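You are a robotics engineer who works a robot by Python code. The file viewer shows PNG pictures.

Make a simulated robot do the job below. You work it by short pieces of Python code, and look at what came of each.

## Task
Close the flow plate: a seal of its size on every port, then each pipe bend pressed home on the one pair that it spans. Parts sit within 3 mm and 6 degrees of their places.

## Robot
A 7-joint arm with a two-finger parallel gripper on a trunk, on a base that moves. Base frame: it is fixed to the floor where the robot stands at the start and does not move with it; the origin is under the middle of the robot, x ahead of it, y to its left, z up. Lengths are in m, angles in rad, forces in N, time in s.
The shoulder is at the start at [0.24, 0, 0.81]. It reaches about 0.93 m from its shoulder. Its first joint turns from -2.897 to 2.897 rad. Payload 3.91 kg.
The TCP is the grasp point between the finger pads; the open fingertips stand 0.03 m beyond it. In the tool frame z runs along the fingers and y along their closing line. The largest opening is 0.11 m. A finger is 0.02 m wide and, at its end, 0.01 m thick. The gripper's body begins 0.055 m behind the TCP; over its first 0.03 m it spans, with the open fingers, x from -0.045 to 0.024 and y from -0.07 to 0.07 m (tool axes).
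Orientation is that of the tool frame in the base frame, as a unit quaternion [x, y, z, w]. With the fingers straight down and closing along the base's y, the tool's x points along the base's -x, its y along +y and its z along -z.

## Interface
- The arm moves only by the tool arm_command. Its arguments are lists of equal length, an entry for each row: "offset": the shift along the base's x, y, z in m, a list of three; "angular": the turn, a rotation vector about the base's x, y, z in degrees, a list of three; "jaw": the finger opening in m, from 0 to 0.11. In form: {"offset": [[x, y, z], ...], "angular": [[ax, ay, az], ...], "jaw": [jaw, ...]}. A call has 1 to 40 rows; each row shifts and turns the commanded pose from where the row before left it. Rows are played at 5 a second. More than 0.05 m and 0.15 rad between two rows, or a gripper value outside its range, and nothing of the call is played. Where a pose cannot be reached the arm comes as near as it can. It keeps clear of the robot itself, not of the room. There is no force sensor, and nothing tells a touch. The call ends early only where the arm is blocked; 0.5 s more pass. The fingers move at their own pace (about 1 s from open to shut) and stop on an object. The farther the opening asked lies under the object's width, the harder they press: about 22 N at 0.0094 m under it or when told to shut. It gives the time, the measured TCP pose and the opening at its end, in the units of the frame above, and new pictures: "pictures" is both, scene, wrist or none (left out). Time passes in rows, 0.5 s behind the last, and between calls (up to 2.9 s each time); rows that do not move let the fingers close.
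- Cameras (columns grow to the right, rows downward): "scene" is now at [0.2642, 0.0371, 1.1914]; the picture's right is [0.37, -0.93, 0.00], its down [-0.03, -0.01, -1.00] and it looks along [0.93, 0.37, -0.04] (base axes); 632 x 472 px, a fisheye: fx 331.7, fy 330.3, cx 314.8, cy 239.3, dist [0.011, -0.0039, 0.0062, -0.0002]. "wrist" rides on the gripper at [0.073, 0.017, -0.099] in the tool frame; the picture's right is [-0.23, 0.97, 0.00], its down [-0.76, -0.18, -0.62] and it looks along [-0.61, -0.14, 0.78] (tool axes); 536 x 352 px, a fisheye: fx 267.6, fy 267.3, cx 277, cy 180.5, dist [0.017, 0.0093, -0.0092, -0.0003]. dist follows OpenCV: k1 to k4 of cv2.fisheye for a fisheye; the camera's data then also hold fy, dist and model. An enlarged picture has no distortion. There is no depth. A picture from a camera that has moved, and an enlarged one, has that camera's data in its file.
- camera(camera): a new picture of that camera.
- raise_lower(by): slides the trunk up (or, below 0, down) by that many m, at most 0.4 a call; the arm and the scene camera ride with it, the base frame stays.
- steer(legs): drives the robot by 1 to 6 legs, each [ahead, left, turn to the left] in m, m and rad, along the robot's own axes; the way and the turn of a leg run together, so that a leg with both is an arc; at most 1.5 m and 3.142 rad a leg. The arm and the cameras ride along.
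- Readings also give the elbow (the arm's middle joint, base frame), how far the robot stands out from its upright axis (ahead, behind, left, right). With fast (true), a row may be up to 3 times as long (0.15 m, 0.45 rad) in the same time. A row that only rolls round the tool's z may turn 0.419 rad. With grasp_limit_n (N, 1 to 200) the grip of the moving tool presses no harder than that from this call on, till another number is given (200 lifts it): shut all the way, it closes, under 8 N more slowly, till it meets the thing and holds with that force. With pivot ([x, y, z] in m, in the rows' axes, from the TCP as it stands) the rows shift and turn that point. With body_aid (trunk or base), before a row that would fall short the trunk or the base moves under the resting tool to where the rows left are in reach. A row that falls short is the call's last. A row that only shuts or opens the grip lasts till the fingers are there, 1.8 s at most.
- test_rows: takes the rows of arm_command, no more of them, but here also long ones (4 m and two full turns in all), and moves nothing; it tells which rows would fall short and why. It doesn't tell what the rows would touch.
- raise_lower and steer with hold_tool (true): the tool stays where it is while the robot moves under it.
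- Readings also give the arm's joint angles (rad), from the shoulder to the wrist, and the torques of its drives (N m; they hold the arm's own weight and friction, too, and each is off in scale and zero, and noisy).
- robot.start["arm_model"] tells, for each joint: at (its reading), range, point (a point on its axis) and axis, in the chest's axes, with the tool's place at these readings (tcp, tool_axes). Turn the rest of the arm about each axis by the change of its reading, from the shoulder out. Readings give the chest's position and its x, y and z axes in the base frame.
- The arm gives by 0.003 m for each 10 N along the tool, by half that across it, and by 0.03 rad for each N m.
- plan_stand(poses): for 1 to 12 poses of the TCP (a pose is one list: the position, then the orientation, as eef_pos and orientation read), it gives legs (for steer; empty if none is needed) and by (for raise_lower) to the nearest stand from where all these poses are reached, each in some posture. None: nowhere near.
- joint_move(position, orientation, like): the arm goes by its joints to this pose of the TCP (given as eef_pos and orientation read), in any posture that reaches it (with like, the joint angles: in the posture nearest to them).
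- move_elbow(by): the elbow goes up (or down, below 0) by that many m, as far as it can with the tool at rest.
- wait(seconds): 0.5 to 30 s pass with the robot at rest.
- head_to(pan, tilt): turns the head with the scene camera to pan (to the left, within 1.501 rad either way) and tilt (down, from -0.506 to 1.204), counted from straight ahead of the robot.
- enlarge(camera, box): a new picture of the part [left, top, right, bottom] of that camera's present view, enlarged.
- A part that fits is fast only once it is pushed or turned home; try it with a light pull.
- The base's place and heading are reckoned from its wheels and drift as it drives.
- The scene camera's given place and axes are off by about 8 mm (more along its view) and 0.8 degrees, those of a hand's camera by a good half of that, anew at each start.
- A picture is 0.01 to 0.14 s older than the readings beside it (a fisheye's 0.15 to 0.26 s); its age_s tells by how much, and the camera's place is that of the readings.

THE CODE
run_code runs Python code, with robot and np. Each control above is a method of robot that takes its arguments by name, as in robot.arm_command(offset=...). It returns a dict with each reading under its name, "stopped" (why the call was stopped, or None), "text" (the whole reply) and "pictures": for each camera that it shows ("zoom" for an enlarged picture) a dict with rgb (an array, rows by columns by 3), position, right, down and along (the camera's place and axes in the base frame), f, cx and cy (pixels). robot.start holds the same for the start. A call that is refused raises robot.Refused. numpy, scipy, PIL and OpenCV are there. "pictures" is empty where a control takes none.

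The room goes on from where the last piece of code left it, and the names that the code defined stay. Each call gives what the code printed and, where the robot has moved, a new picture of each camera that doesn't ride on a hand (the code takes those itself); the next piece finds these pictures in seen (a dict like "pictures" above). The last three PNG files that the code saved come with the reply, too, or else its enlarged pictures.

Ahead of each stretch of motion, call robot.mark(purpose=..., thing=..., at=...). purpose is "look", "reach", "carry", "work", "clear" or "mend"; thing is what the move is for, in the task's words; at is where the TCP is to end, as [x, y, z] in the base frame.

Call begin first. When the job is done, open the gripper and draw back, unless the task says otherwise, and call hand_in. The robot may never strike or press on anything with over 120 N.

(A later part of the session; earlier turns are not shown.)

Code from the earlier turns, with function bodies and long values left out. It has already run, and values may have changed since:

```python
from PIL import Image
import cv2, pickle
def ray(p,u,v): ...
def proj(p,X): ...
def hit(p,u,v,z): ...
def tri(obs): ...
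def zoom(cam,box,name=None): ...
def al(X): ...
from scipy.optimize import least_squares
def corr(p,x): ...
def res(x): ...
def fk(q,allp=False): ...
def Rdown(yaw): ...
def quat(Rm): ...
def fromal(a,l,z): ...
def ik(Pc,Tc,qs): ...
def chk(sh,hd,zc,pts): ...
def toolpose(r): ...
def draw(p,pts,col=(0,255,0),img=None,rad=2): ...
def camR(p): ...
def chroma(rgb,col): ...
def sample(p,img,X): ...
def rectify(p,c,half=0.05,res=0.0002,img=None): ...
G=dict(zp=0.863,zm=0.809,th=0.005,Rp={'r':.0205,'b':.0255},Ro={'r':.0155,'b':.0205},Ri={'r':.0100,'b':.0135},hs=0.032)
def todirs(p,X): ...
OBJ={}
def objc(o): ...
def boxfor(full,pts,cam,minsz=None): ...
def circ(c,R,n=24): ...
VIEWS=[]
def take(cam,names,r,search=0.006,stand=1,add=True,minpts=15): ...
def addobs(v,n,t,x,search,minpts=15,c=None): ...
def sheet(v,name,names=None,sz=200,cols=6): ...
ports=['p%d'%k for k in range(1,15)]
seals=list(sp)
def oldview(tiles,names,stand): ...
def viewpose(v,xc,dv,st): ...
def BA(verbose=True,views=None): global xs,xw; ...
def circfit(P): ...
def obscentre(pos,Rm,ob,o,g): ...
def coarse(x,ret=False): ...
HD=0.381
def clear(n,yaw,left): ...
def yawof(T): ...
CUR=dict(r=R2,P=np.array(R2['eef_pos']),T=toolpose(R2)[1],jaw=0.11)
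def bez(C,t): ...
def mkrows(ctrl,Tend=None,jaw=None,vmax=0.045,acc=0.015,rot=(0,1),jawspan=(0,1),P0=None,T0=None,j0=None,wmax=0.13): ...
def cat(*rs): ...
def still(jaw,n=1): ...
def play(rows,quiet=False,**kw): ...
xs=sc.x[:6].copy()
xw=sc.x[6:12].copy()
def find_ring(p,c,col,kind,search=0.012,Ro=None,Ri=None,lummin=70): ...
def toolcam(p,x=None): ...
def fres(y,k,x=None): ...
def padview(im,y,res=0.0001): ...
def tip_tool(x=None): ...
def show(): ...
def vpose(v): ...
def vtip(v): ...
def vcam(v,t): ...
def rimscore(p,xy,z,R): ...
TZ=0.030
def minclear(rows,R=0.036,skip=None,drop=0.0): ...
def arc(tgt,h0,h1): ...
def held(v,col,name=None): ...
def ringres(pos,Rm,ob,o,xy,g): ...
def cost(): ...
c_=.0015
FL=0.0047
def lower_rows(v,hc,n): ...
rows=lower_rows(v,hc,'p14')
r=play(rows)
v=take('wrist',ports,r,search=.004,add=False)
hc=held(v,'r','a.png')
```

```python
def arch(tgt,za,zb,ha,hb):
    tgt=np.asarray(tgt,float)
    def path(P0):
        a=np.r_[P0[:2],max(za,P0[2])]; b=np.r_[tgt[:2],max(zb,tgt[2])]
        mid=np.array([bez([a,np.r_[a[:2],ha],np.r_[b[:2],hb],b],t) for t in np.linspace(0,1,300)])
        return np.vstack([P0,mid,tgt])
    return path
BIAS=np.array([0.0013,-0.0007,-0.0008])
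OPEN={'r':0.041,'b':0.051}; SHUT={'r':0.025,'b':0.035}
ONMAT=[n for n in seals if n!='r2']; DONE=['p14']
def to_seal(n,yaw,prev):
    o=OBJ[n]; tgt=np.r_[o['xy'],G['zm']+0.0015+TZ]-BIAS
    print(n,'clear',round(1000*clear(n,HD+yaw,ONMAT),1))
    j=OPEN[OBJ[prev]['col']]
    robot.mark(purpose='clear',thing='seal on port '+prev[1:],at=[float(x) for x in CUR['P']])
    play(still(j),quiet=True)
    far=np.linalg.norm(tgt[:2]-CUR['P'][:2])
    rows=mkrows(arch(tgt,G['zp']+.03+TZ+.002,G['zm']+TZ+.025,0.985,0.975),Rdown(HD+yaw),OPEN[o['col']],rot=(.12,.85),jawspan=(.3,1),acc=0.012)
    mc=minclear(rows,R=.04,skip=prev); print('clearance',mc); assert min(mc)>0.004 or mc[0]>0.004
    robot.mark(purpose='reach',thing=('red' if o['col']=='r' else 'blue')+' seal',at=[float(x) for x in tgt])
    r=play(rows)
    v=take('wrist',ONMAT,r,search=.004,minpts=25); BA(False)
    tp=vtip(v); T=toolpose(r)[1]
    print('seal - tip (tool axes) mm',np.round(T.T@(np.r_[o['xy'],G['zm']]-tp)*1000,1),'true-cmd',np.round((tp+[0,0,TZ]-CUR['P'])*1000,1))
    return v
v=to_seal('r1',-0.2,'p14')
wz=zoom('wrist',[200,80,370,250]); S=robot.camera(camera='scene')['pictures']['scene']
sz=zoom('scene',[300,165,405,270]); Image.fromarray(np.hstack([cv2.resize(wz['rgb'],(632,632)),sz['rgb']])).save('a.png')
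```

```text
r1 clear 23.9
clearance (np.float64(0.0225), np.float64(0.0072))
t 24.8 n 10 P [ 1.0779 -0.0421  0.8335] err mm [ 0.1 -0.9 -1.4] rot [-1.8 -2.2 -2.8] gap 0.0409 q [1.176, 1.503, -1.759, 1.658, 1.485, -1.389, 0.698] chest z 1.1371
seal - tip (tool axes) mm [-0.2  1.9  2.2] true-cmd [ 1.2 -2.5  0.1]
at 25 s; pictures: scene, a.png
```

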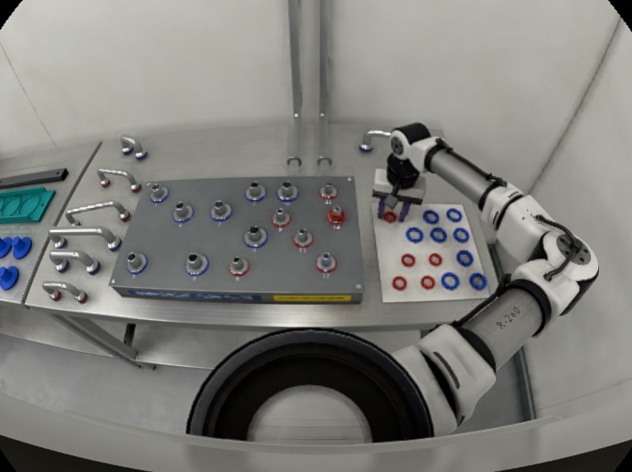

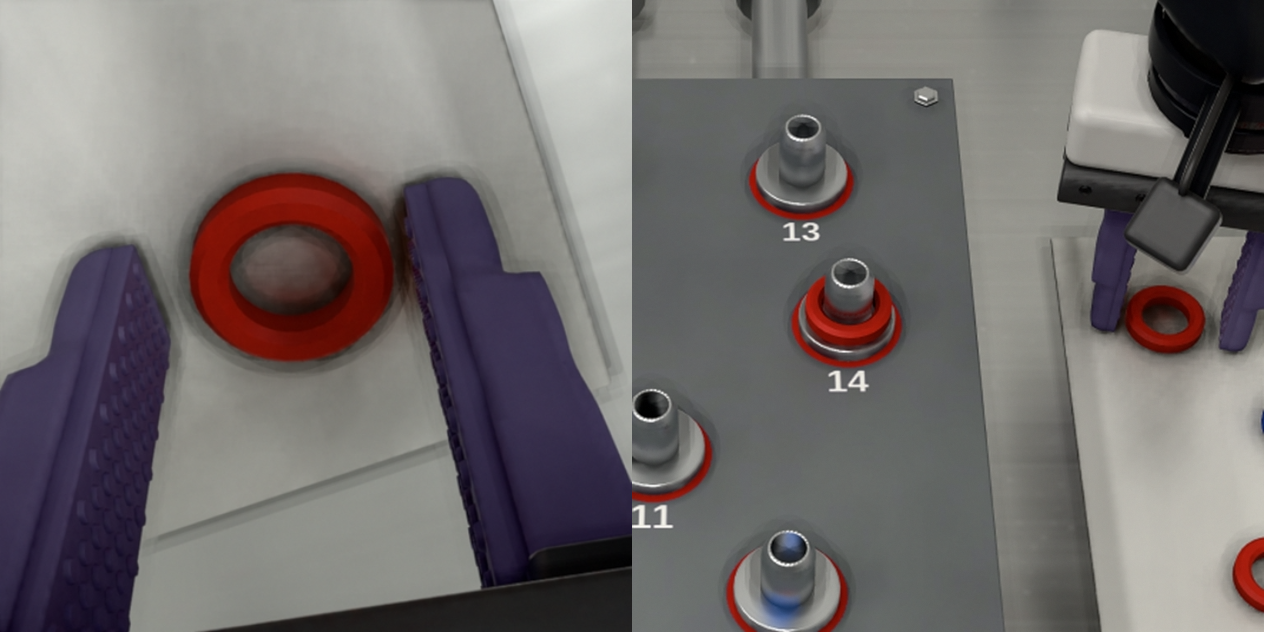

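```python
def upd(v,k=0.5):
    global BIAS
    e=vtip(v)+[0,0,TZ]-CUR['P']; BIAS=(1-k)*BIAS+k*e; return e
def to_port(n,pn,yaw,name='a.png'):
    col=OBJ[n]['col']; assert col==OBJ[pn]['col'] and pn not in DONE
    upd(VIEWS[-1])
    c=OBJ[pn]['xy']; tgt=np.r_[c,G['zp']+.03+.011+TZ]-BIAS
    nm=('red' if col=='r' else 'blue')+' seal'
    robot.mark(purpose='reach',thing=nm,at=[float(x) for x in CUR['P']])
    r=play(still(SHUT[col]),quiet=True); print('gap',r['finger_gap']); ONMAT.remove(n)
    assert abs(r['finger_gap']-2*G['Ro'][col])<0.003
    rows=mkrows(arch(tgt,G['zm']+TZ+.025,0,0.975,0.975),Rdown(HD+yaw),rot=(.15,.9),acc=0.012)
    mc=minclear(rows); print('clearance',mc); assert min(mc)>0.004
    robot.mark(purpose='carry',thing=nm+' to port '+pn[1:],at=[float(c[0]),float(c[1]),float(G['zp']+FL+TZ)])
    r=play(rows)
    v=take('wrist',[p for p in ports if p not in DONE],r,search=.005); BA(False)
    hc=held(v,col,name); print(list(v['obs']),'port - seal',np.round((c-hc[:2])*1000,1),'->',np.round((OBJ[pn]['xy']-hc[:2])*1000,1),'above top',round((hc[2]-G['zp']-.03)*1000,1),'true-cmd',np.round(upd(v)*1000,1))
    return v,hc
def lower(v,hc,pn):
    assert pn in v['obs'] and np.linalg.norm(OBJ[pn]['xy']-hc[:2])<0.006
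    dxy=OBJ[pn]['xy']-hc[:2]; dz=G['zp']+FL-0.0003-min(hc[2],vtip(v)[2])
    def path(P0):
        t=np.linspace(0,1,300); w=np.clip(t*abs(dz)/0.009,0,1); w=w*(2-w)
        return P0+np.c_[w[:,None]*dxy,t*dz]
    r=play(mkrows(path,acc=0.005,vmax=0.009)); DONE.append(pn)
    return r
def lookat(X,cam='scene',half=0.05):
    full=robot.camera(camera=cam)['pictures'][cam]
    return zoom(cam,boxfor(corr(full,xs if cam=='scene' else xw),circ(X,half),cam))
def pair(pn,name):
    wz=zoom('wrist',[200,80,370,250]); sz=lookat(objc(OBJ[pn])+[0,0,.01])
    im=np.hstack([cv2.resize(wz['rgb'],(400,400)),cv2.resize(sz['rgb'],(400,400))])
    if name: Image.fromarray(im).save(name)
    return im
v,hc=to_port('r1','p13',-0.2)
r=lower(v,hc,'p13'); pair('p13','b.png')
```

```text
gap 0.0305
clearance (np.float64(0.0114), np.float64(0.0221))
t 28.1 n 10 P [1.047  0.1099 0.9315] err mm [ 1.1  0.4 -0.8] rot [-1.8 -2.2 -2.8] gap 0.0305 q [0.906, 1.621, -1.625, 1.709, 1.613, -1.511, 1.004] chest z 1.141
held 34 60 rms 0.12 bottom centre in tool, from the tip [-0.8  0.1  0.2]
['p7', 'p10', 'p13'] port - seal [-1.4 -2. ] -> [-1.6 -2.2] above top 9.6 true-cmd [ 1.9  0.1 -1.5]
t 29.4 n 6 P [1.0444 0.1065 0.8982] err mm [ 0.1 -0.8  1.1] rot [ 2.2 -1.8 -2.8] gap 0.0304 q [0.913, 1.58, -1.676, 1.717, 1.566, -1.464, 1.005] chest z 1.1421
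at 29 s; pictures: scene, a.png, b.png
```

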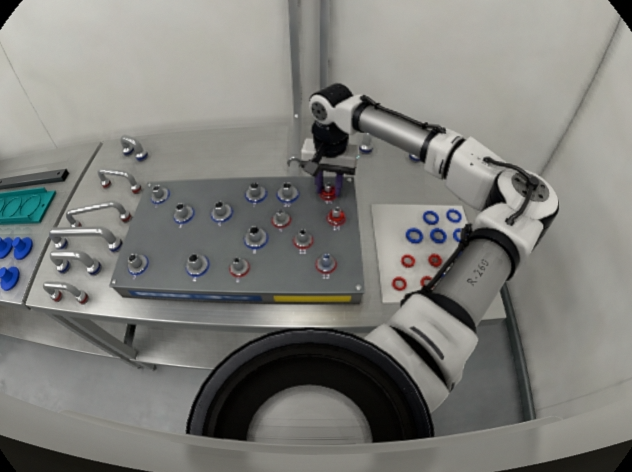

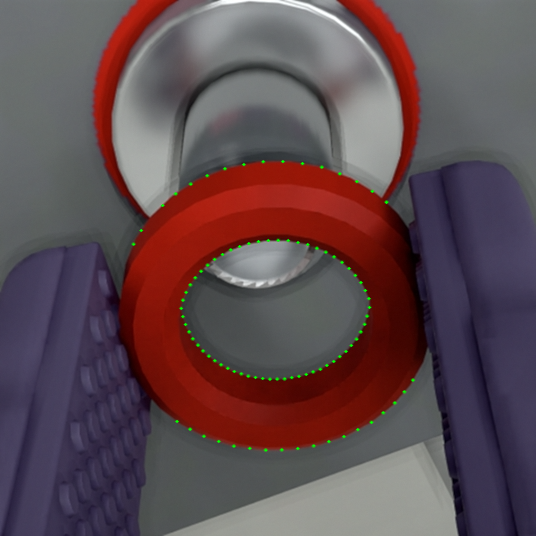

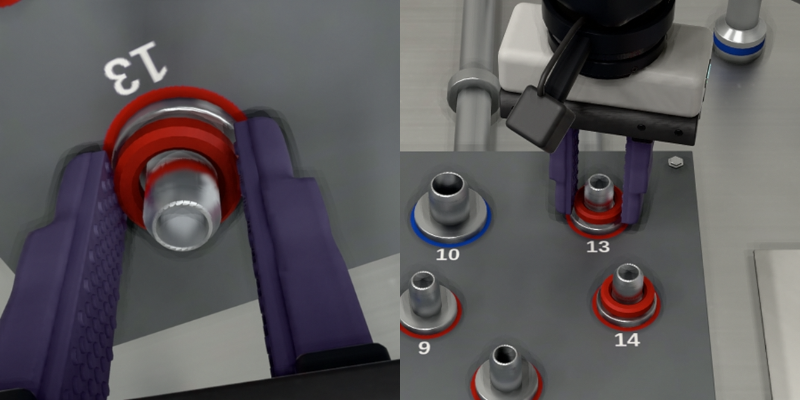

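```python
def cycle(n,pn,yaw,yaw2):
    v=to_seal(n,yaw,DONE[-1])
    T=toolpose(CUR['r'])[1]; e=T.T@(np.r_[OBJ[n]['xy'],G['zm']]-vtip(v))
    assert n in v['obs'] and abs(e[0])<0.004 and abs(e[1])<0.004 and -0.002<e[2]<0.0036, e
    v,hc=to_port(n,pn,yaw2,None)
    lower(v,hc,pn)
    return pair(pn,None)
im=cycle('r3','p11',-0.2,-0.2); Image.fromarray(im).save('a.png')
```

```text
r3 clear 16.9
clearance (np.float64(0.0141), np.float64(0.0061))
t 33.0 n 12 P [ 0.9724 -0.1112  0.8354] err mm [-0.5  0.1  0.1] rot [ 2.2 -1.8 -2.8] gap 0.0414 q [1.52, 1.513, -1.805, 2.035, 1.414, -1.386, 0.737] chest z 1.1394
seal - tip (tool axes) mm [-1.   0.   3.2] true-cmd [ 0.7 -0.8  0.7]
gap 0.0309
clearance (np.float64(0.0111), np.float64(0.0327))
t 36.4 n 11 P [0.9046 0.1101 0.9316] err mm [ 1.9 -0.3 -0.5] rot [ 2.2 -1.8 -2.8] gap 0.0308 q [1.026, 1.642, -1.616, 2.187, 1.602, -1.491, 1.36] chest z 1.14
held 36 60 rms 0.15 bottom centre in tool, from the tip [-0.9  0.1  1.7]
['p5', 'p7', 'p8', 'p9', 'p10', 'p11', 'p12'] port - seal [-2.1 -1.1] -> [-2. -1.] above top 10.3 true-cmd [2.4 0.  0.9]
t 37.8 n 6 P [0.9005 0.1087 0.8993] err mm [-0.3 -0.6  3.1] rot [ 6.3 -3.4 -0.8] gap 0.0309 q [1.025, 1.614, -1.691, 2.192, 1.534, -1.442, 1.368] chest z 1.138
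at 38 s; pictures: scene, a.png
```

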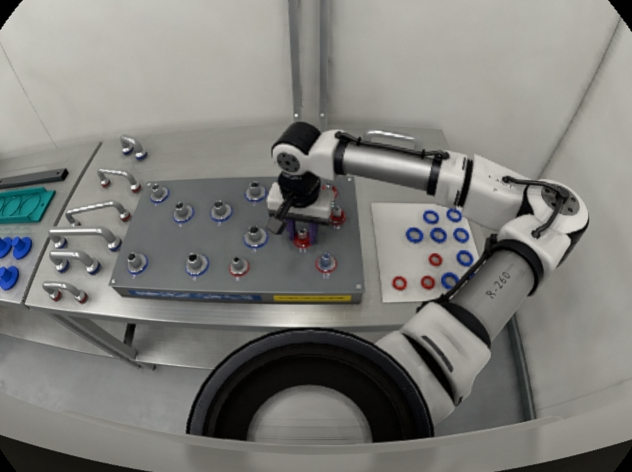

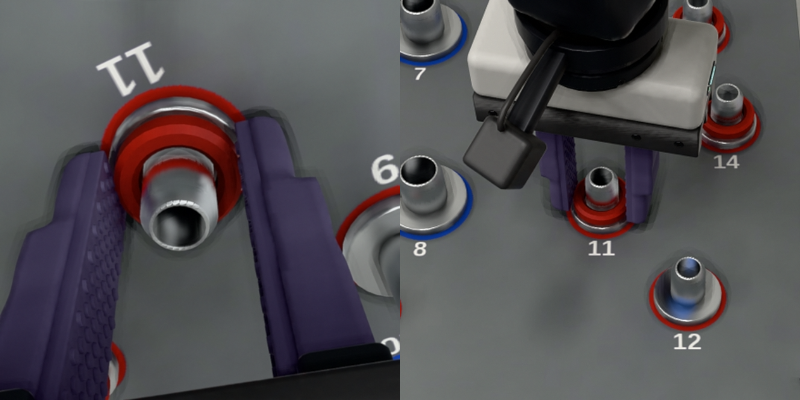

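```python
def to_seal(n,yaw,prev):
    o=OBJ[n]; tgt=np.r_[o['xy'],G['zm']+0.0015+TZ]-np.r_[BIAS[:2]*.5+np.array([.0005,-.0006]),0.0002]
    print(n,'clear',round(1000*clear(n,HD+yaw,ONMAT),1))
    j=OPEN[OBJ[prev]['col']]
    far=np.linalg.norm(tgt[:2]-CUR['P'][:2])
    rows=mkrows(arch(tgt,G['zp']+.03+TZ+.002,G['zm']+TZ+.025,0.985,0.985+max(0,far-.2)*.1),Rdown(HD+yaw),OPEN[o['col']],rot=(.12,.85),jawspan=(.3,1),acc=0.012,j0=j)
    mc=minclear(rows,R=.04,skip=prev); print('clearance',mc); assert mc[0]>0.004 and mc[1]>0.003
    robot.mark(purpose='clear',thing='seal on port '+prev[1:],at=[float(x) for x in CUR['P']])
    play(still(j),quiet=True)
    robot.mark(purpose='reach',thing=('red' if o['col']=='r' else 'blue')+' seal',at=[float(x) for x in tgt])
    r=play(rows)
    v=take('wrist',ONMAT,r,search=.004,minpts=25); BA(False)
    tp=vtip(v); T=toolpose(r)[1]
    print('seal - tip (tool axes) mm',np.round(T.T@(np.r_[o['xy'],G['zm']]-tp)*1000,1),'true-cmd',np.round((tp+[0,0,TZ]-CUR['P'])*1000,1))
    return v
ims=[cycle('r5','p12',-0.2,-0.2),cycle('r4','p9',-0.2,-0.45)]
Image.fromarray(np.vstack(ims)).save('a.png')
```

```text
r5 clear 15.7
clearance (np.float64(0.0142), np.float64(0.0052))
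t 41.5 n 12 P [ 0.9091 -0.1074  0.8323] err mm [-1.  -0.6 -1.8] rot [-2.  -0.2 -0.8] gap 0.0407 q [1.627, 1.518, -1.848, 2.236, 1.356, -1.388, 0.836] chest z 1.1405
seal - tip (tool axes) mm [-1.   0.5  1. ] true-cmd [ 0.6 -1.5 -0.3]
gap 0.0305
clearance (np.float64(0.011), np.float64(0.0222))
t 44.7 n 10 P [0.8664 0.0471 0.9309] err mm [-0.4  1.2 -1. ] rot [-2.2  1.8 -0.8] gap 0.0305 q [1.241, 1.649, -1.616, 2.372, 1.593, -1.484, 1.33] chest z 1.1408
held 33 60 rms 0.14 bottom centre in tool, from the tip [-0.5  0.1 -0.1]
['p6', 'p7', 'p8', 'p9', 'p12'] port - seal [-0.8 -1.8] -> [-0.8 -1.7] above top 10.2 true-cmd [ 1.5  0.6 -0.9]
t 46.2 n 6 P [0.8675 0.045  0.8982] err mm [1.5 0.8 1.9] rot [ 0.  -0.  -0.8] gap 0.0305 q [1.241, 1.604, -1.705, 2.367, 1.499, -1.454, 1.33] chest z 1.1411
r4 clear 19.0
clearance (np.float64(0.0232), np.float64(0.0053))
t 49.9 n 12 P [ 1.0001 -0.1702  0.8335] err mm [ 1.5  1.3 -0.6] rot [ 0.  -0.  -0.8] gap 0.041 q [1.573, 1.48, -1.787, 1.897, 1.414, -1.396, 0.548] chest z 1.1463
seal - tip (tool axes) mm [ 1.3 -1.4  2.3] true-cmd [2.1 0.9 0.8]
gap 0.03
clearance (np.float64(0.0108), np.float64(0.0408))
t 53.9 n 14 P [0.9345 0.1753 0.9294] err mm [ 0.6  0.6 -2.3] rot [2.1 3.9 1. ] gap 0.03 q [0.827, 1.597, -1.616, 1.988, 1.58, -1.517, 1.607] chest z 1.1452
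held 35 60 rms 0.16 bottom centre in tool, from the tip [1.3 0.1 0.1]
['p5', 'p7', 'p8', 'p9', 'p10'] port - seal [ 0.8 -0.2] -> [ 0.8 -0.1] above top 8.0 true-cmd [ 2.2  0.4 -2.7]
t 55.3 n 6 P [0.936  0.1741 0.899 ] err mm [ 1.3 -0.5  0.9] rot [2.1 1.9 1. ] gap 0.03 q [0.826, 1.559, -1.679, 1.981, 1.518, -1.475, 1.606] chest z 1.1467
at 55 s; pictures: scene, a.png
```

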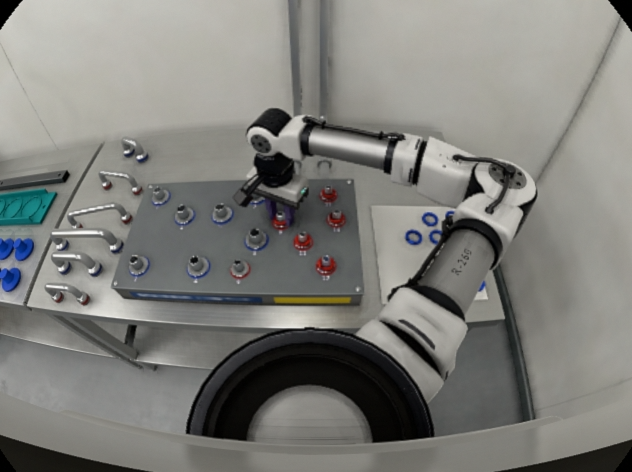

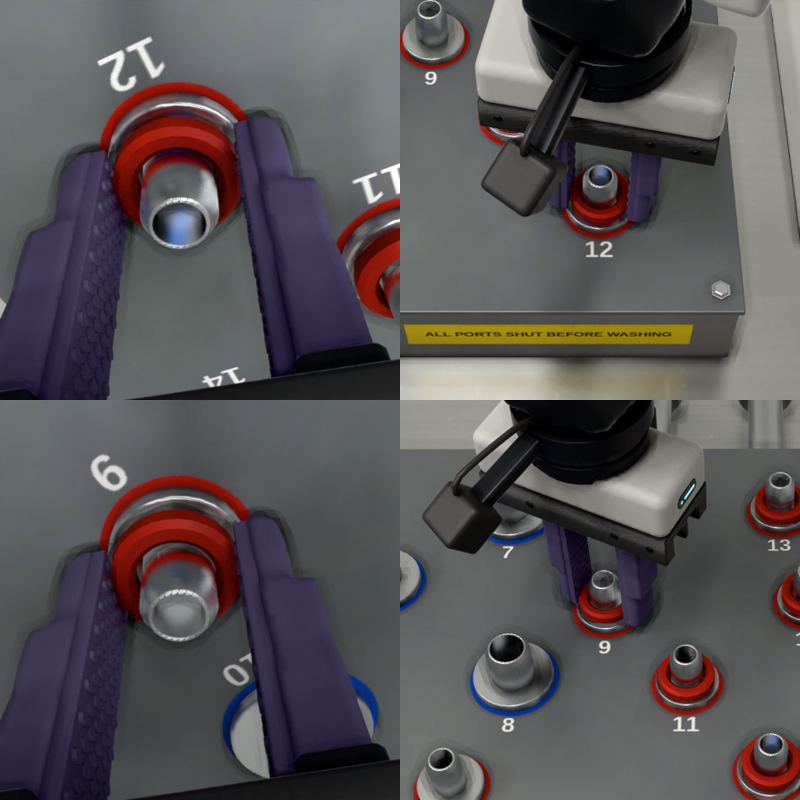

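```python
ims=[cycle('r6','p6',-0.8,-0.7),cycle('b3','p10',-0.8,-0.8)]
Image.fromarray(np.vstack(ims)).save('a.png')
```

```text
r6 clear 9.1
clearance (np.float64(0.0126), np.float64(0.0072))
t 59.4 n 14 P [ 0.9346 -0.1673  0.8341] err mm [ 0.3 -0.9  0.1] rot [-0.8 -3.9 -0.1] gap 0.0412 q [1.723, 1.482, -1.796, 2.128, 1.372, -1.426, 1.229] chest z 1.137
seal - tip (tool axes) mm [-0.5 -0.1  1.1] true-cmd [ 1.  -0.3 -0.2]
gap 0.0308
clearance (np.float64(0.0117), np.float64(0.035))
t 63.3 n 14 P [0.7938 0.2011 0.9302] err mm [ 0.9 -0.1 -2.4] rot [ 2.  -0.3 -6.4] gap 0.0308 q [0.714, 1.611, -1.611, 2.304, 1.573, -1.511, 2.295] chest z 1.142
held 34 55 rms 0.13 bottom centre in tool, from the tip [-0.7  0.1  1.2]
['p3', 'p4', 'p5', 'p6', 'p7', 'p8'] port - seal [-0.9 -0.4] -> [-0.7 -0.5] above top 9.3 true-cmd [ 1.7  0.7 -1.2]
t 64.7 n 6 P [0.793  0.2005 0.8985] err mm [ 0.8 -0.2  0.8] rot [ 2.  -0.3 -6.4] gap 0.0308 q [0.71, 1.567, -1.689, 2.3, 1.487, -1.482, 2.299] chest z 1.1422
b3 clear 13.6
clearance (np.float64(0.0194), np.float64(0.0067))
t 69.0 n 16 P [ 1.0476 -0.1085  0.8322] err mm [-0.1  2.  -1.8] rot [-0.4 -2.  -2.1] gap 0.0507 q [1.374, 1.449, -1.733, 1.768, 1.417, -1.435, 1.215] chest z 1.1413
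seal - tip (tool axes) mm [-1.4 -0.5  2.6] true-cmd [0.5 0.6 1. ]
gap 0.0406
clearance (np.float64(0.011), np.float64(0.0378))
t 72.7 n 13 P [1.0095 0.1956 0.931 ] err mm [ 0.2  1.9 -0.7] rot [-2.4 -1.5 -2.1] gap 0.0406 q [0.728, 1.592, -1.588, 1.71, 1.587, -1.55, 1.784] chest z 1.135
held 38 46 rms 0.08 bottom centre in tool, from the tip [-1.1  0.1  0.2]
['p7', 'p10'] port - seal [-2.  -0.3] -> [-1.8 -0. ] above top 12.1 true-cmd [2.  1.2 1. ]
t 74.1 n 6 P [1.0075 0.1934 0.8983] err mm [-0.  -0.3  4.2] rot [-0.4 -2.  -2.1] gap 0.0406 q [0.733, 1.541, -1.628, 1.71, 1.532, -1.517, 1.78] chest z 1.1349
at 74 s; pictures: scene, a.png
```

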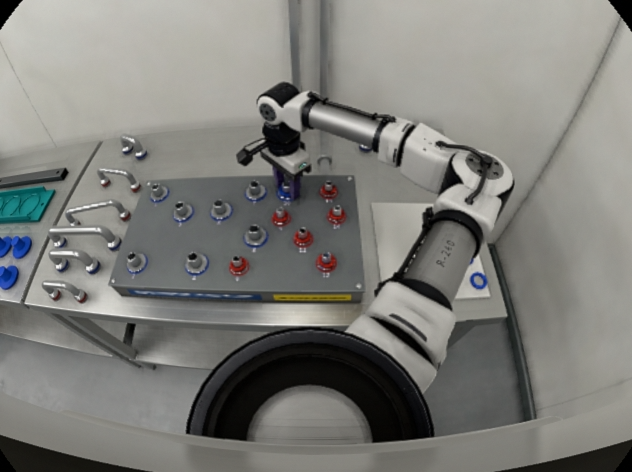

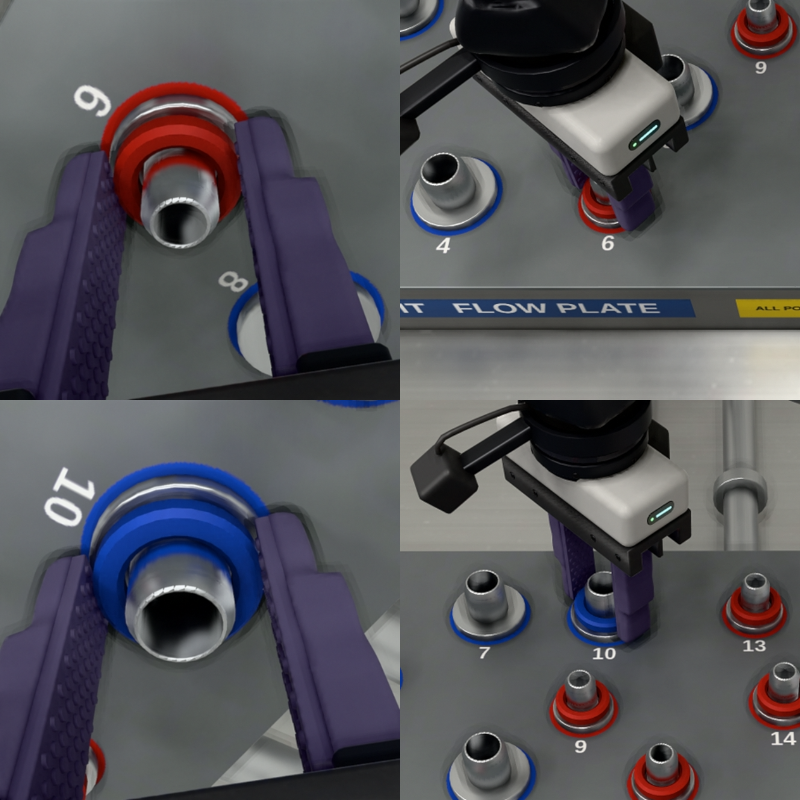

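```python
r=CUR['r']
vs=take('scene',[p for p in ports if p not in DONE]+['p12','p11','p14','p6','p9'],r,search=.004,add=False)
for k in DONE: vs['obs'].pop(k,None)
VIEWS.append(vs); BA()
ims=[]
for n in ('p14','p12','p11','p6'):
    p=vcam(vs,vs['tiles'][n]); xy=OBJ[n]['xy']; z0=G['zp']+FL
    c=proj(p,np.r_[xy,G['zp']+.012]); s_=150; k=500/s_
    q=dict(p); q['rgb']=cv2.warpAffine(p['rgb'],np.array([[k,0,250-c[0]*k],[0,k,250-c[1]*k]]),(500,500),flags=cv2.INTER_CUBIC)
    q['f']=p['f']*k; q['cx']=p['cx']*k+250-c[0]*k; q['cy']=p['cy']*k+250-c[1]*k
    im=draw(q,np.vstack([circ(np.r_[xy,z0+.0015],.0158,40),circ(np.r_[xy,z0+.0065],.0158,40)]),rad=1)
    im=draw(q,np.vstack([circ(np.r_[xy,G['zp']],.0206,40),circ(np.r_[xy,G['zp']+.0297],.0064,20)]),col=(255,255,0),img=im,rad=1)
    ims.append(im)
Image.fromarray(np.vstack([np.hstack(ims[:2]),np.hstack(ims[2:])])).save('a.png')
print(r['joint torques'])
```

```text
it 2 rms [0.4 0.4 0.6 0.6 0.3 0.4 0.5 0.5 0.5 0.5 0.5 0.5 0.4 0.4 0.4 0.4 0.6 0.4 0.4 0.4 0.5 0.3]
xs [  3.3557   9.3106   1.812  -11.8957  -7.2814  -2.8378] 
  sd [0.9573 1.0909 1.4043 0.9474 1.3865 1.4824]
xw [ 0.3053 -2.5391  0.8763  2.9439  4.6934  3.394 ] 
  sd [0.4061 0.985  1.1339 0.7365 1.1434 1.361 ]
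G [860.5118 802.2359   7.9777  20.5905  25.6862  15.8507  20.8442   9.9724  13.4474] sd [1.4086 1.4203 0.0478]
stands {0: array([ 0.0009, -0.0069, -0.0101]), 1: array([-0.,  0.,  0.])}
wrist [-0.  -0.3 -1.5 -0.1  0.4 -0.6]
wrist [-0.5  1.1 -0.3  0.  -0.1  0. ]
wrist [-0.9  0.4 -0.   0.8  0.8 -0.4]
wrist [-0.2 -0.3  2.5  0.3  0.3 -1.5]
wrist [ 0.7 -1.7  1.9 -0.2 -0.1  0.1]
scene [ 0.1  0.1 -0.4 -0.7  0.6 -0.4]
[0.85, 14.95, 7.44, 0.33, -0.47, -0.54, 0.03]
at 74 s; pictures: a.png
```

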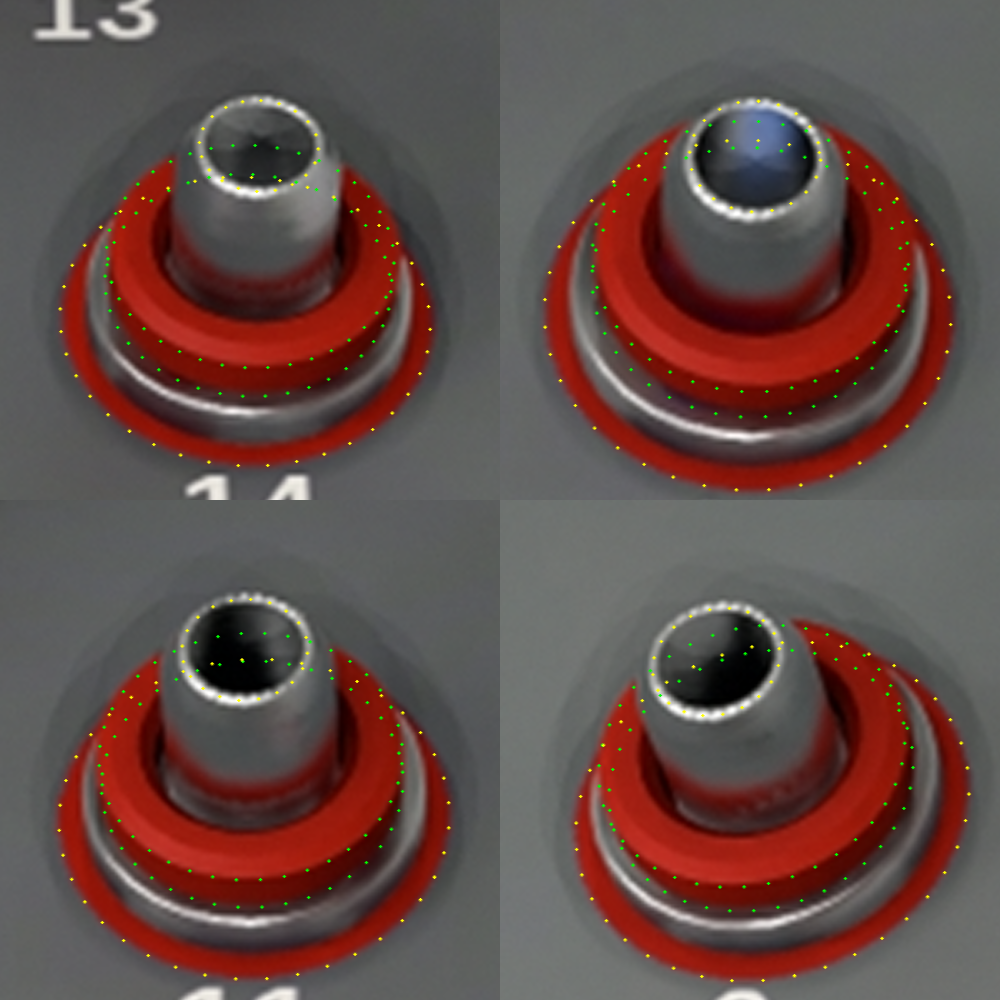

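```python
FL=0.006
ims=[cycle('b4','p7',-0.8,-0.65),cycle('b1','p8',-0.5,-0.45),cycle('b2','p5',-0.4,-0.4)]
Image.fromarray(np.vstack(ims)).save('a.png')
```

```text
b4 clear 3.8
clearance (np.float64(0.0214), np.float64(0.0035))
t 78.7 n 15 P [ 1.0734 -0.1668  0.8339] err mm [2.1 0.4 0.4] rot [-2.4 -1.5 -2.1] gap 0.0515 q [1.414, 1.447, -1.7, 1.642, 1.436, -1.45, 1.047] chest z 1.133
seal - tip (tool axes) mm [ 0.6 -0.8  1. ] true-cmd [ 2.1  0.2 -0.3]
gap 0.0405
clearance (np.float64(0.0109), np.float64(0.0409))
t 82.9 n 15 P [0.9815 0.2638 0.9285] err mm [-0.3  0.1 -2.9] rot [ 1.2 -6.2 -5.7] gap 0.0405 q [0.565, 1.599, -1.587, 1.658, 1.593, -1.553, 1.747] chest z 1.129
held 36 42 rms 0.09 bottom centre in tool, from the tip [ 0.5  0.1 -0.1]
['p7', 'p8'] port - seal [ 1.4 -0.3] -> [ 1.4 -0.5] above top 8.2 true-cmd [ 0.8  0.6 -2.6]
t 84.3 n 6 P [0.9824 0.2636 0.8978] err mm [-0.8  0.3 -1.1] rot [ 1.2 -6.2 -5.7] gap 0.0405 q [0.565, 1.552, -1.621, 1.649, 1.545, -1.522, 1.74] chest z 1.129
b1 clear 12.4
clearance (np.float64(0.0128), np.float64(0.0083))
t 88.7 n 16 P [ 1.1209 -0.1407  0.8324] err mm [ 1.2 -1.3 -1.3] rot [ 3.9 -2.2 -3.1] gap 0.0513 q [1.255, 1.428, -1.674, 1.449, 1.442, -1.447, 0.71] chest z 1.1403
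seal - tip (tool axes) mm [0.7 0.6 4.2] true-cmd [ 1.8 -1.   2.7]
Traceback (most recent call last):
  File "code40", line 3, in <module>
    ims=[cycle('b4','p7',-0.8,-0.65),cycle('b1','p8',-0.5,-0.45),cycle('b2','p5',-0.4,-0.4)]
                                     ~~~~~^^^^^^^^^^^^^^^^^^^^^^
  File "code36", line 5, in cycle
    assert n in v['obs'] and abs(e[0])<0.004 and abs(e[1])<0.004 and -0.002<e[2]<0.0036, e
           ^^^^^^^^^^^^^^^^^^^^^^^^^^^^^^^^^^^^^^^^^^^^^^^^^^^^^^^^^^^^^^^^^^^^^^^^^^^^
AssertionError: [0.0007 0.0006 0.0042]
at 89 s; pictures: scene, 409_zoom.png, 410_zoom.png, 411_zoom.png
```

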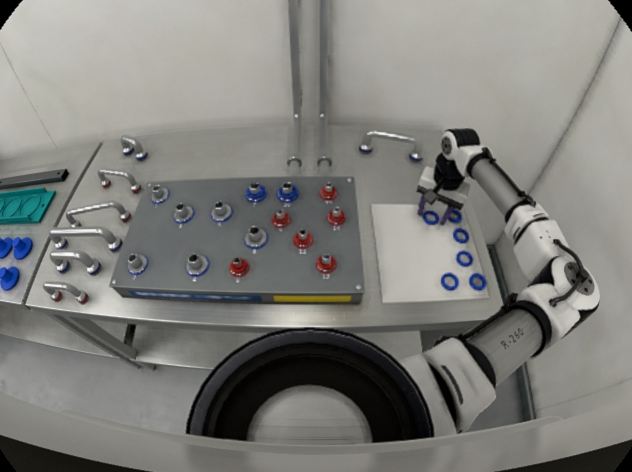

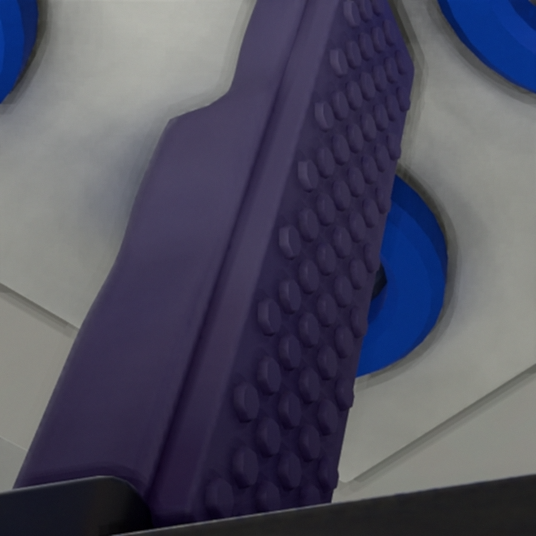

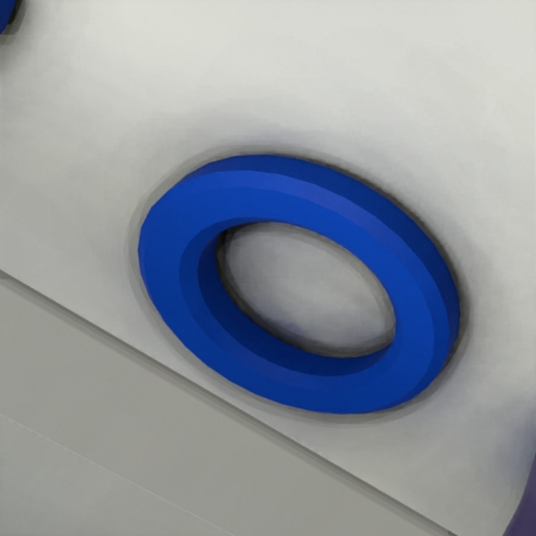

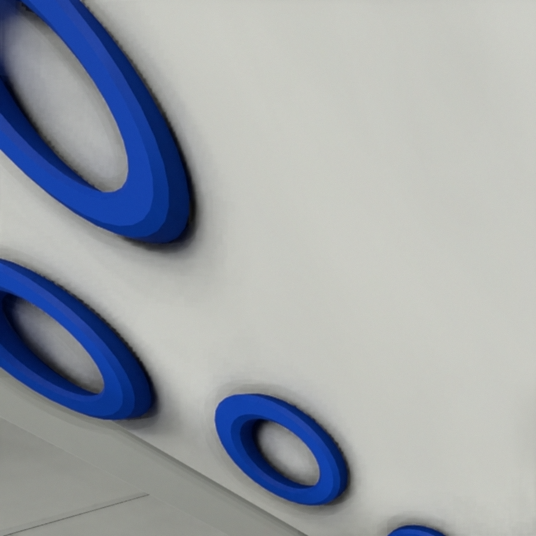

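```python
vold=VIEWS.pop(); print(list(vold['obs']),vold['pos'],vold['dv'])
v=take('wrist',ONMAT,CUR['r'],search=.004,minpts=25); BA(False); print(list(v['obs']),v['pos'],v['dv'])
T=toolpose(CUR['r'])[1]; print(T.T@(np.r_[OBJ['b1']['xy'],G['zm']]-vtip(v)))
sheet(v,'b.png',sz=240,cols=5)
wz=zoom('wrist',[190,80,370,260]); sz=lookat(objc(OBJ['b1']))
Image.fromarray(np.hstack([cv2.resize(wz['rgb'],(632,632)),sz['rgb']])).save('a.png')
```

```text
['b1', 'b5', 'b6'] [ 1.0498 -0.1148  0.932 ] [ 0.     -0.0002  0.0025 -0.0003  0.0015  0.0001]
['b1', 'b5', 'b6'] [ 1.0498 -0.1148  0.932 ] [ 0.     -0.0002  0.0025  0.0001  0.0017  0.    ]
[0.0007 0.0006 0.0042]
at 89 s; pictures: b.png, a.png
```

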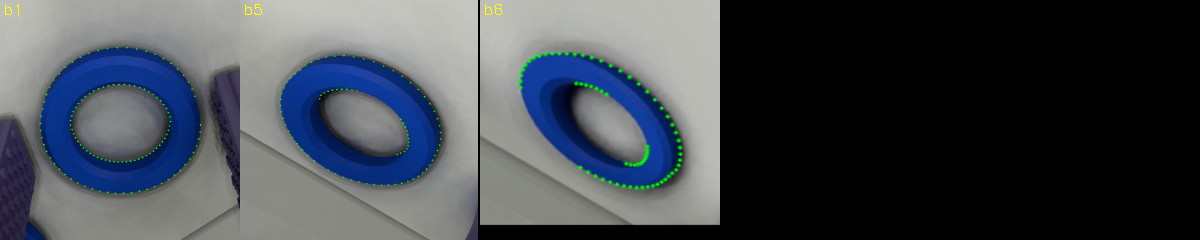

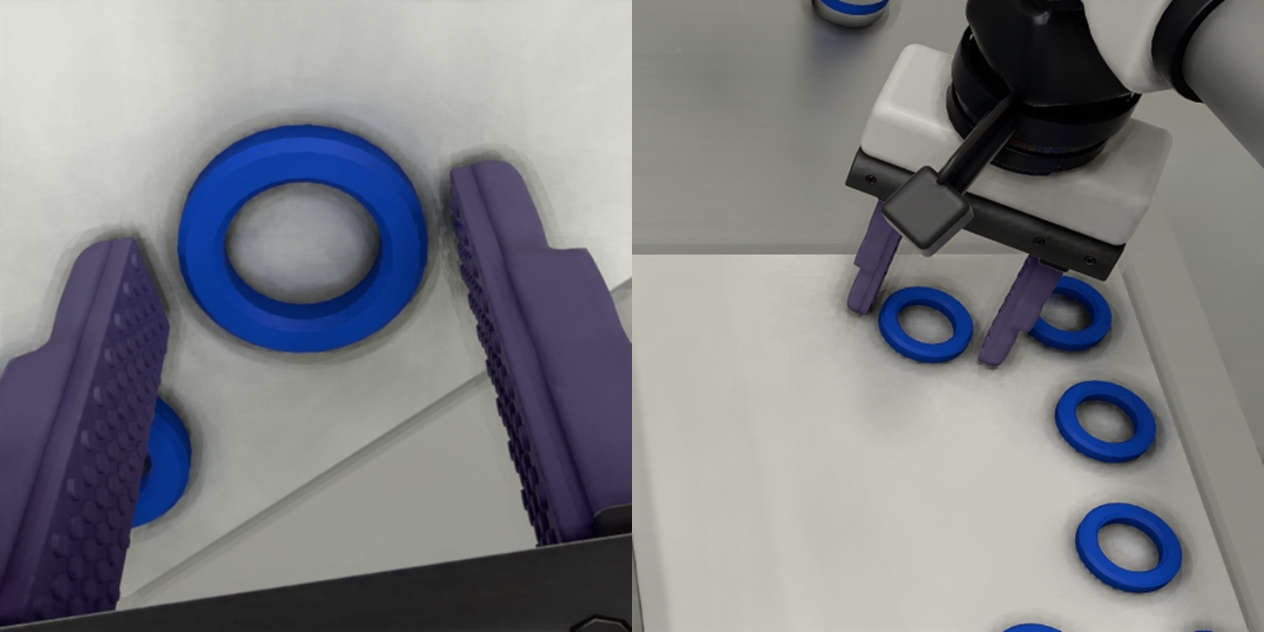

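```python
def finish_pick(v,n):
    e=np.r_[OBJ[n]['xy'],G['zm']]-vtip(v); T=toolpose(CUR['r'])[1]; et=T.T@e
    assert n in v['obs'] and abs(et[0])<0.004 and abs(et[1])<0.004 and -0.002<et[2]<0.007, et
    if et[2]>0.0038:
        upd(v); play(dict(offset=[[0,0,float(-(et[2]-.002))]],angular=[[0,0,0]],jaw=[CUR['jaw']]))
        take('wrist',ONMAT,CUR['r'],search=.004,minpts=25); BA(False)
def cycle(n,pn,yaw,yaw2):
    v=to_seal(n,yaw,DONE[-1]); finish_pick(v,n)
    v,hc=to_port(n,pn,yaw2,None); lower(v,hc,pn)
    return pair(pn,None)
finish_pick(v,'b1')
v,hc=to_port('b1','p8',-0.45,None); lower(v,hc,'p8')
ims=[pair('p8',None),cycle('b2','p5',-0.4,-0.4)]
Image.fromarray(np.vstack(ims)).save('a.png')
```

```text
t 89.2 n 1 P [ 1.1209 -0.1406  0.8323] err mm [ 1.2 -1.2  0.9] rot [-2.1 -1.9 -5.1] gap 0.0515 q [1.255, 1.428, -1.676, 1.449, 1.438, -1.447, 0.712] chest z 1.1405
gap 0.0411
clearance (np.float64(0.0101), np.float64(0.0401))
t 93.5 n 15 P [0.8705 0.2045 0.9301] err mm [ 1.2  0.4 -0.6] rot [-4.1 -1.9  1. ] gap 0.0411 q [0.745, 1.585, -1.585, 2.11, 1.574, -1.553, 1.815] chest z 1.1376
held 30 58 rms 0.11 bottom centre in tool, from the tip [0.6 0.  0.1]
['p3', 'p5', 'p8'] port - seal [-0.2 -2. ] -> [-0.3 -1.9] above top 11.1 true-cmd [2.4 1.2 0.9]
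t 94.8 n 6 P [0.8707 0.2024 0.8977] err mm [1.7 0.2 2.4] rot [-2.1 -1.9  1. ] gap 0.0411 q [0.75, 1.539, -1.649, 2.114, 1.501, -1.52, 1.815] chest z 1.1369
b2 clear 25.6
clearance (np.float64(0.0119), np.float64(0.0049))
t 99.8 n 18 P [ 1.149  -0.1976  0.8329] err mm [-1.8 -0.  -0.6] rot [ 2.  2. -3.] gap 0.0506 q [1.236, 1.424, -1.649, 1.246, 1.457, -1.452, 0.422] chest z 1.1415
seal - tip (tool axes) mm [-0.9 -0.8  4.5] true-cmd [0.7 0.2 3. ]
t 100.1 n 1 P [ 1.1489 -0.1977  0.8329] err mm [-1.9 -0.1  1.9] rot [ 2. -0. -3.] gap 0.0507 q [1.237, 1.422, -1.649, 1.248, 1.454, -1.45, 0.424] chest z 1.1416
gap 0.0402
clearance (np.float64(0.0094), np.float64(0.0394))
t 105.0 n 18 P [0.9043 0.3114 0.9262] err mm [ 1.6  0.3 -3.5] rot [ 2. -0. -3.] gap 0.0401 q [0.452, 1.562, -1.576, 1.759, 1.562, -1.567, 1.709] chest z 1.1384
held 37 43 rms 0.08 bottom centre in tool, from the tip [-1.6  0.1  0.2]
['p1', 'p3', 'p5'] port - seal [-2.4 -0.5] -> [-2.4 -0.7] above top 6.8 true-cmd [ 1.6  0.6 -2.2]
t 106.4 n 6 P [0.9003 0.3096 0.8975] err mm [-0.  -0.9 -1.2] rot [ 2. -0. -3.] gap 0.0401 q [0.456, 1.518, -1.614, 1.768, 1.51, -1.538, 1.714] chest z 1.1384
at 106 s; pictures: scene, a.png
```

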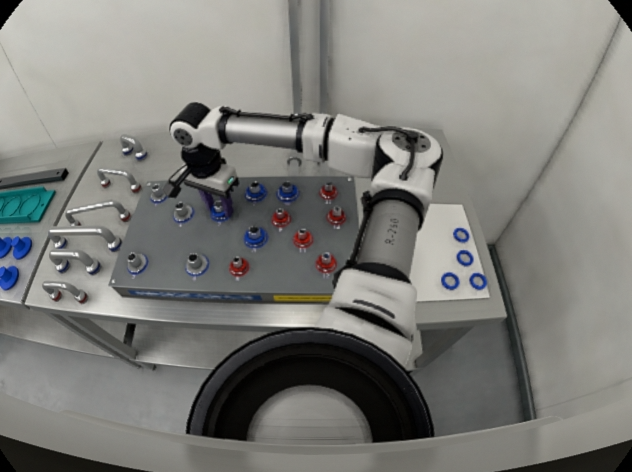

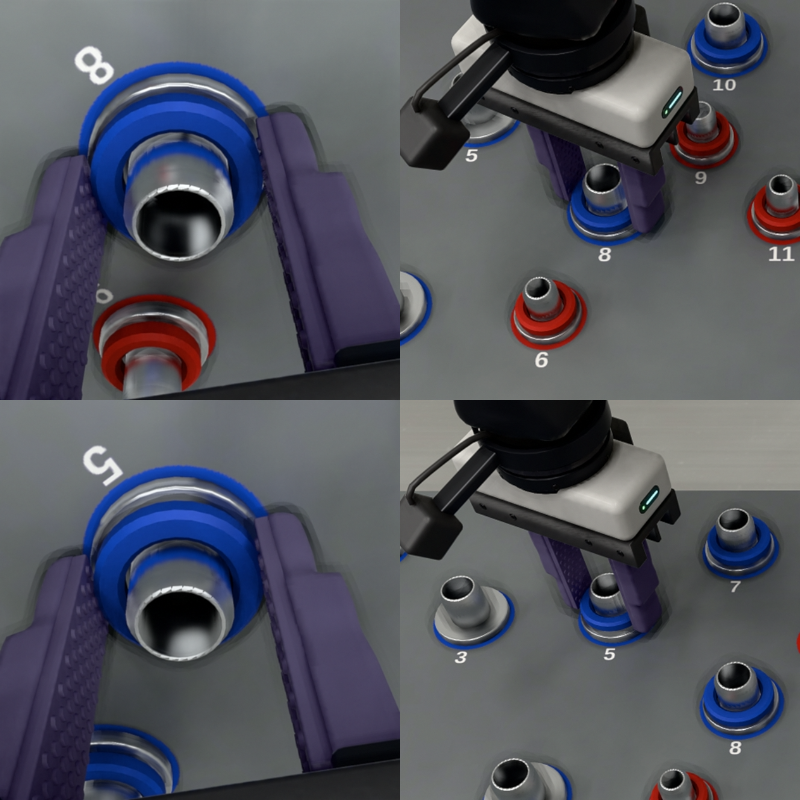

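```python
for v in VIEWS[5:]:
    if v['cam']=='wrist': v['sig']=(np.array([.0012,.0012,.003]),.002)
_play=play
def play(rows,quiet=False,settle=None,**kw):
    if settle is None: settle=1 if len(rows['jaw'])>7 else 0
    if settle: rows=cat(rows,still(rows['jaw'][-1],settle))
    return _play(rows,quiet,**kw)
BA()
ims=[cycle('b5','p3',-0.4,-0.4),cycle('b7','p4',-0.5,-0.4)]
Image.fromarray(np.vstack(ims)).save('a.png')
```

```text
it 2 rms [0.4 0.4 0.6 0.6 0.3 0.4 0.5 0.5 0.5 0.4 0.4 0.4 0.4 0.4 0.4 0.4 0.5 0.4 0.4 0.4 0.4 0.2 0.5 0.5 0.4 0.4 0.5 0.3 0.3 0.5]
xs [  3.478    9.3609   1.7488 -11.9394  -7.3699  -3.1769] 
  sd [0.897  1.1186 1.3813 0.9334 1.2577 1.2999]
xw [ 0.1879 -2.6774  0.7435  3.1856  4.9846  3.1625] 
  sd [0.4057 0.9963 1.1408 0.6482 0.9521 1.1142]
G [860.7187 802.5749   7.9423  20.5813  25.6721  15.8507  20.8555   9.9623  13.4273] sd [1.4742 1.4877 0.0415]
stands {0: array([ 0.001 , -0.007 , -0.0101]), 1: array([-0.,  0.,  0.])}
wrist [ 0.  -0.1  2.9  0.3  1.6  0.5]
wrist [-0.2 -0.3 -1.7  0.3 -0.6 -1.1]
wrist [ 1.  -1.   1.6  0.9  0.1 -0.9]
wrist [-0.2  0.7  3.2 -0.   0.1 -0.1]
wrist [-0.5 -0.5  0.3 -0.1 -0.4 -0.6]
wrist [-0.   1.2 -1.5  0.2  0.2 -0.1]
b5 clear 33.1
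clearance (np.float64(0.0248), np.float64(0.008))
t 111.3 n 20 P [ 1.0947 -0.2238  0.8327] err mm [ 0.5 -0.2 -1.2] rot [-0. -2. -1.] gap 0.0513 q [1.429, 1.414, -1.651, 1.491, 1.421, -1.478, 0.475] chest z 1.1358
seal - tip (tool axes) mm [-1.3  0.1  2. ] true-cmd [-0.2 -0.6  0.5]
gap 0.0402
clearance (np.float64(0.0109), np.float64(0.0409))
t 116.5 n 21 P [0.8665 0.3965 0.9287] err mm [ 0.8 -0.2 -2.7] rot [ 0. -0. -1.] gap 0.0402 q [0.211, 1.552, -1.557, 1.587, 1.552, -1.587, 1.775] chest z 1.1357
held 38 54 rms 0.12 bottom centre in tool, from the tip [-1.6  0.   0.3]
['p1', 'p3', 'p4'] port - seal [-2.9 -0.1] -> [-3.1 -0.1] above top 9.5 true-cmd [ 1.8  0.  -1.2]
t 117.9 n 6 P [0.8638 0.3968 0.8989] err mm [1.2 0.2 1.3] rot [-0. -2. -1.] gap 0.04 q [0.208, 1.504, -1.59, 1.587, 1.503, -1.553, 1.778] chest z 1.1358
b7 clear 12.9
clearance (np.float64(0.0225), np.float64(0.0072))
t 123.2 n 21 P [ 0.9583 -0.2154  0.8333] err mm [ 1.8  0.1 -0.3] rot [-0.   0.   2.9] gap 0.0509 q [1.772, 1.363, -1.709, 1.998, 1.323, -1.534, 0.745] chest z 1.1389
seal - tip (tool axes) mm [0.5 0.  0.1] true-cmd [ 1.5 -0.6 -1. ]
gap 0.0408
clearance (np.float64(0.0118), np.float64(0.0418))
t 127.8 n 18 P [0.7639 0.2867 0.9319] err mm [ 1.5 -0.1 -0.5] rot [ 0. -0.  1.] gap 0.0408 q [0.433, 1.532, -1.538, 2.142, 1.555, -1.62, 2.108] chest z 1.1329
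held 39 54 rms 0.07 bottom centre in tool, from the tip [0.4 0.  0.2]
['p1', 'p2', 'p4'] port - seal [-0.1  0.6] -> [-0.2  0.6] above top 11.3 true-cmd [ 1.9 -0.9 -0.2]
t 129.1 n 6 P [0.7629 0.2865 0.899 ] err mm [ 0.7 -0.9  2.2] rot [-0. -2.  1.] gap 0.0408 q [0.436, 1.484, -1.609, 2.138, 1.477, -1.587, 2.101] chest z 1.1332
at 129 s; pictures: scene, a.png
```

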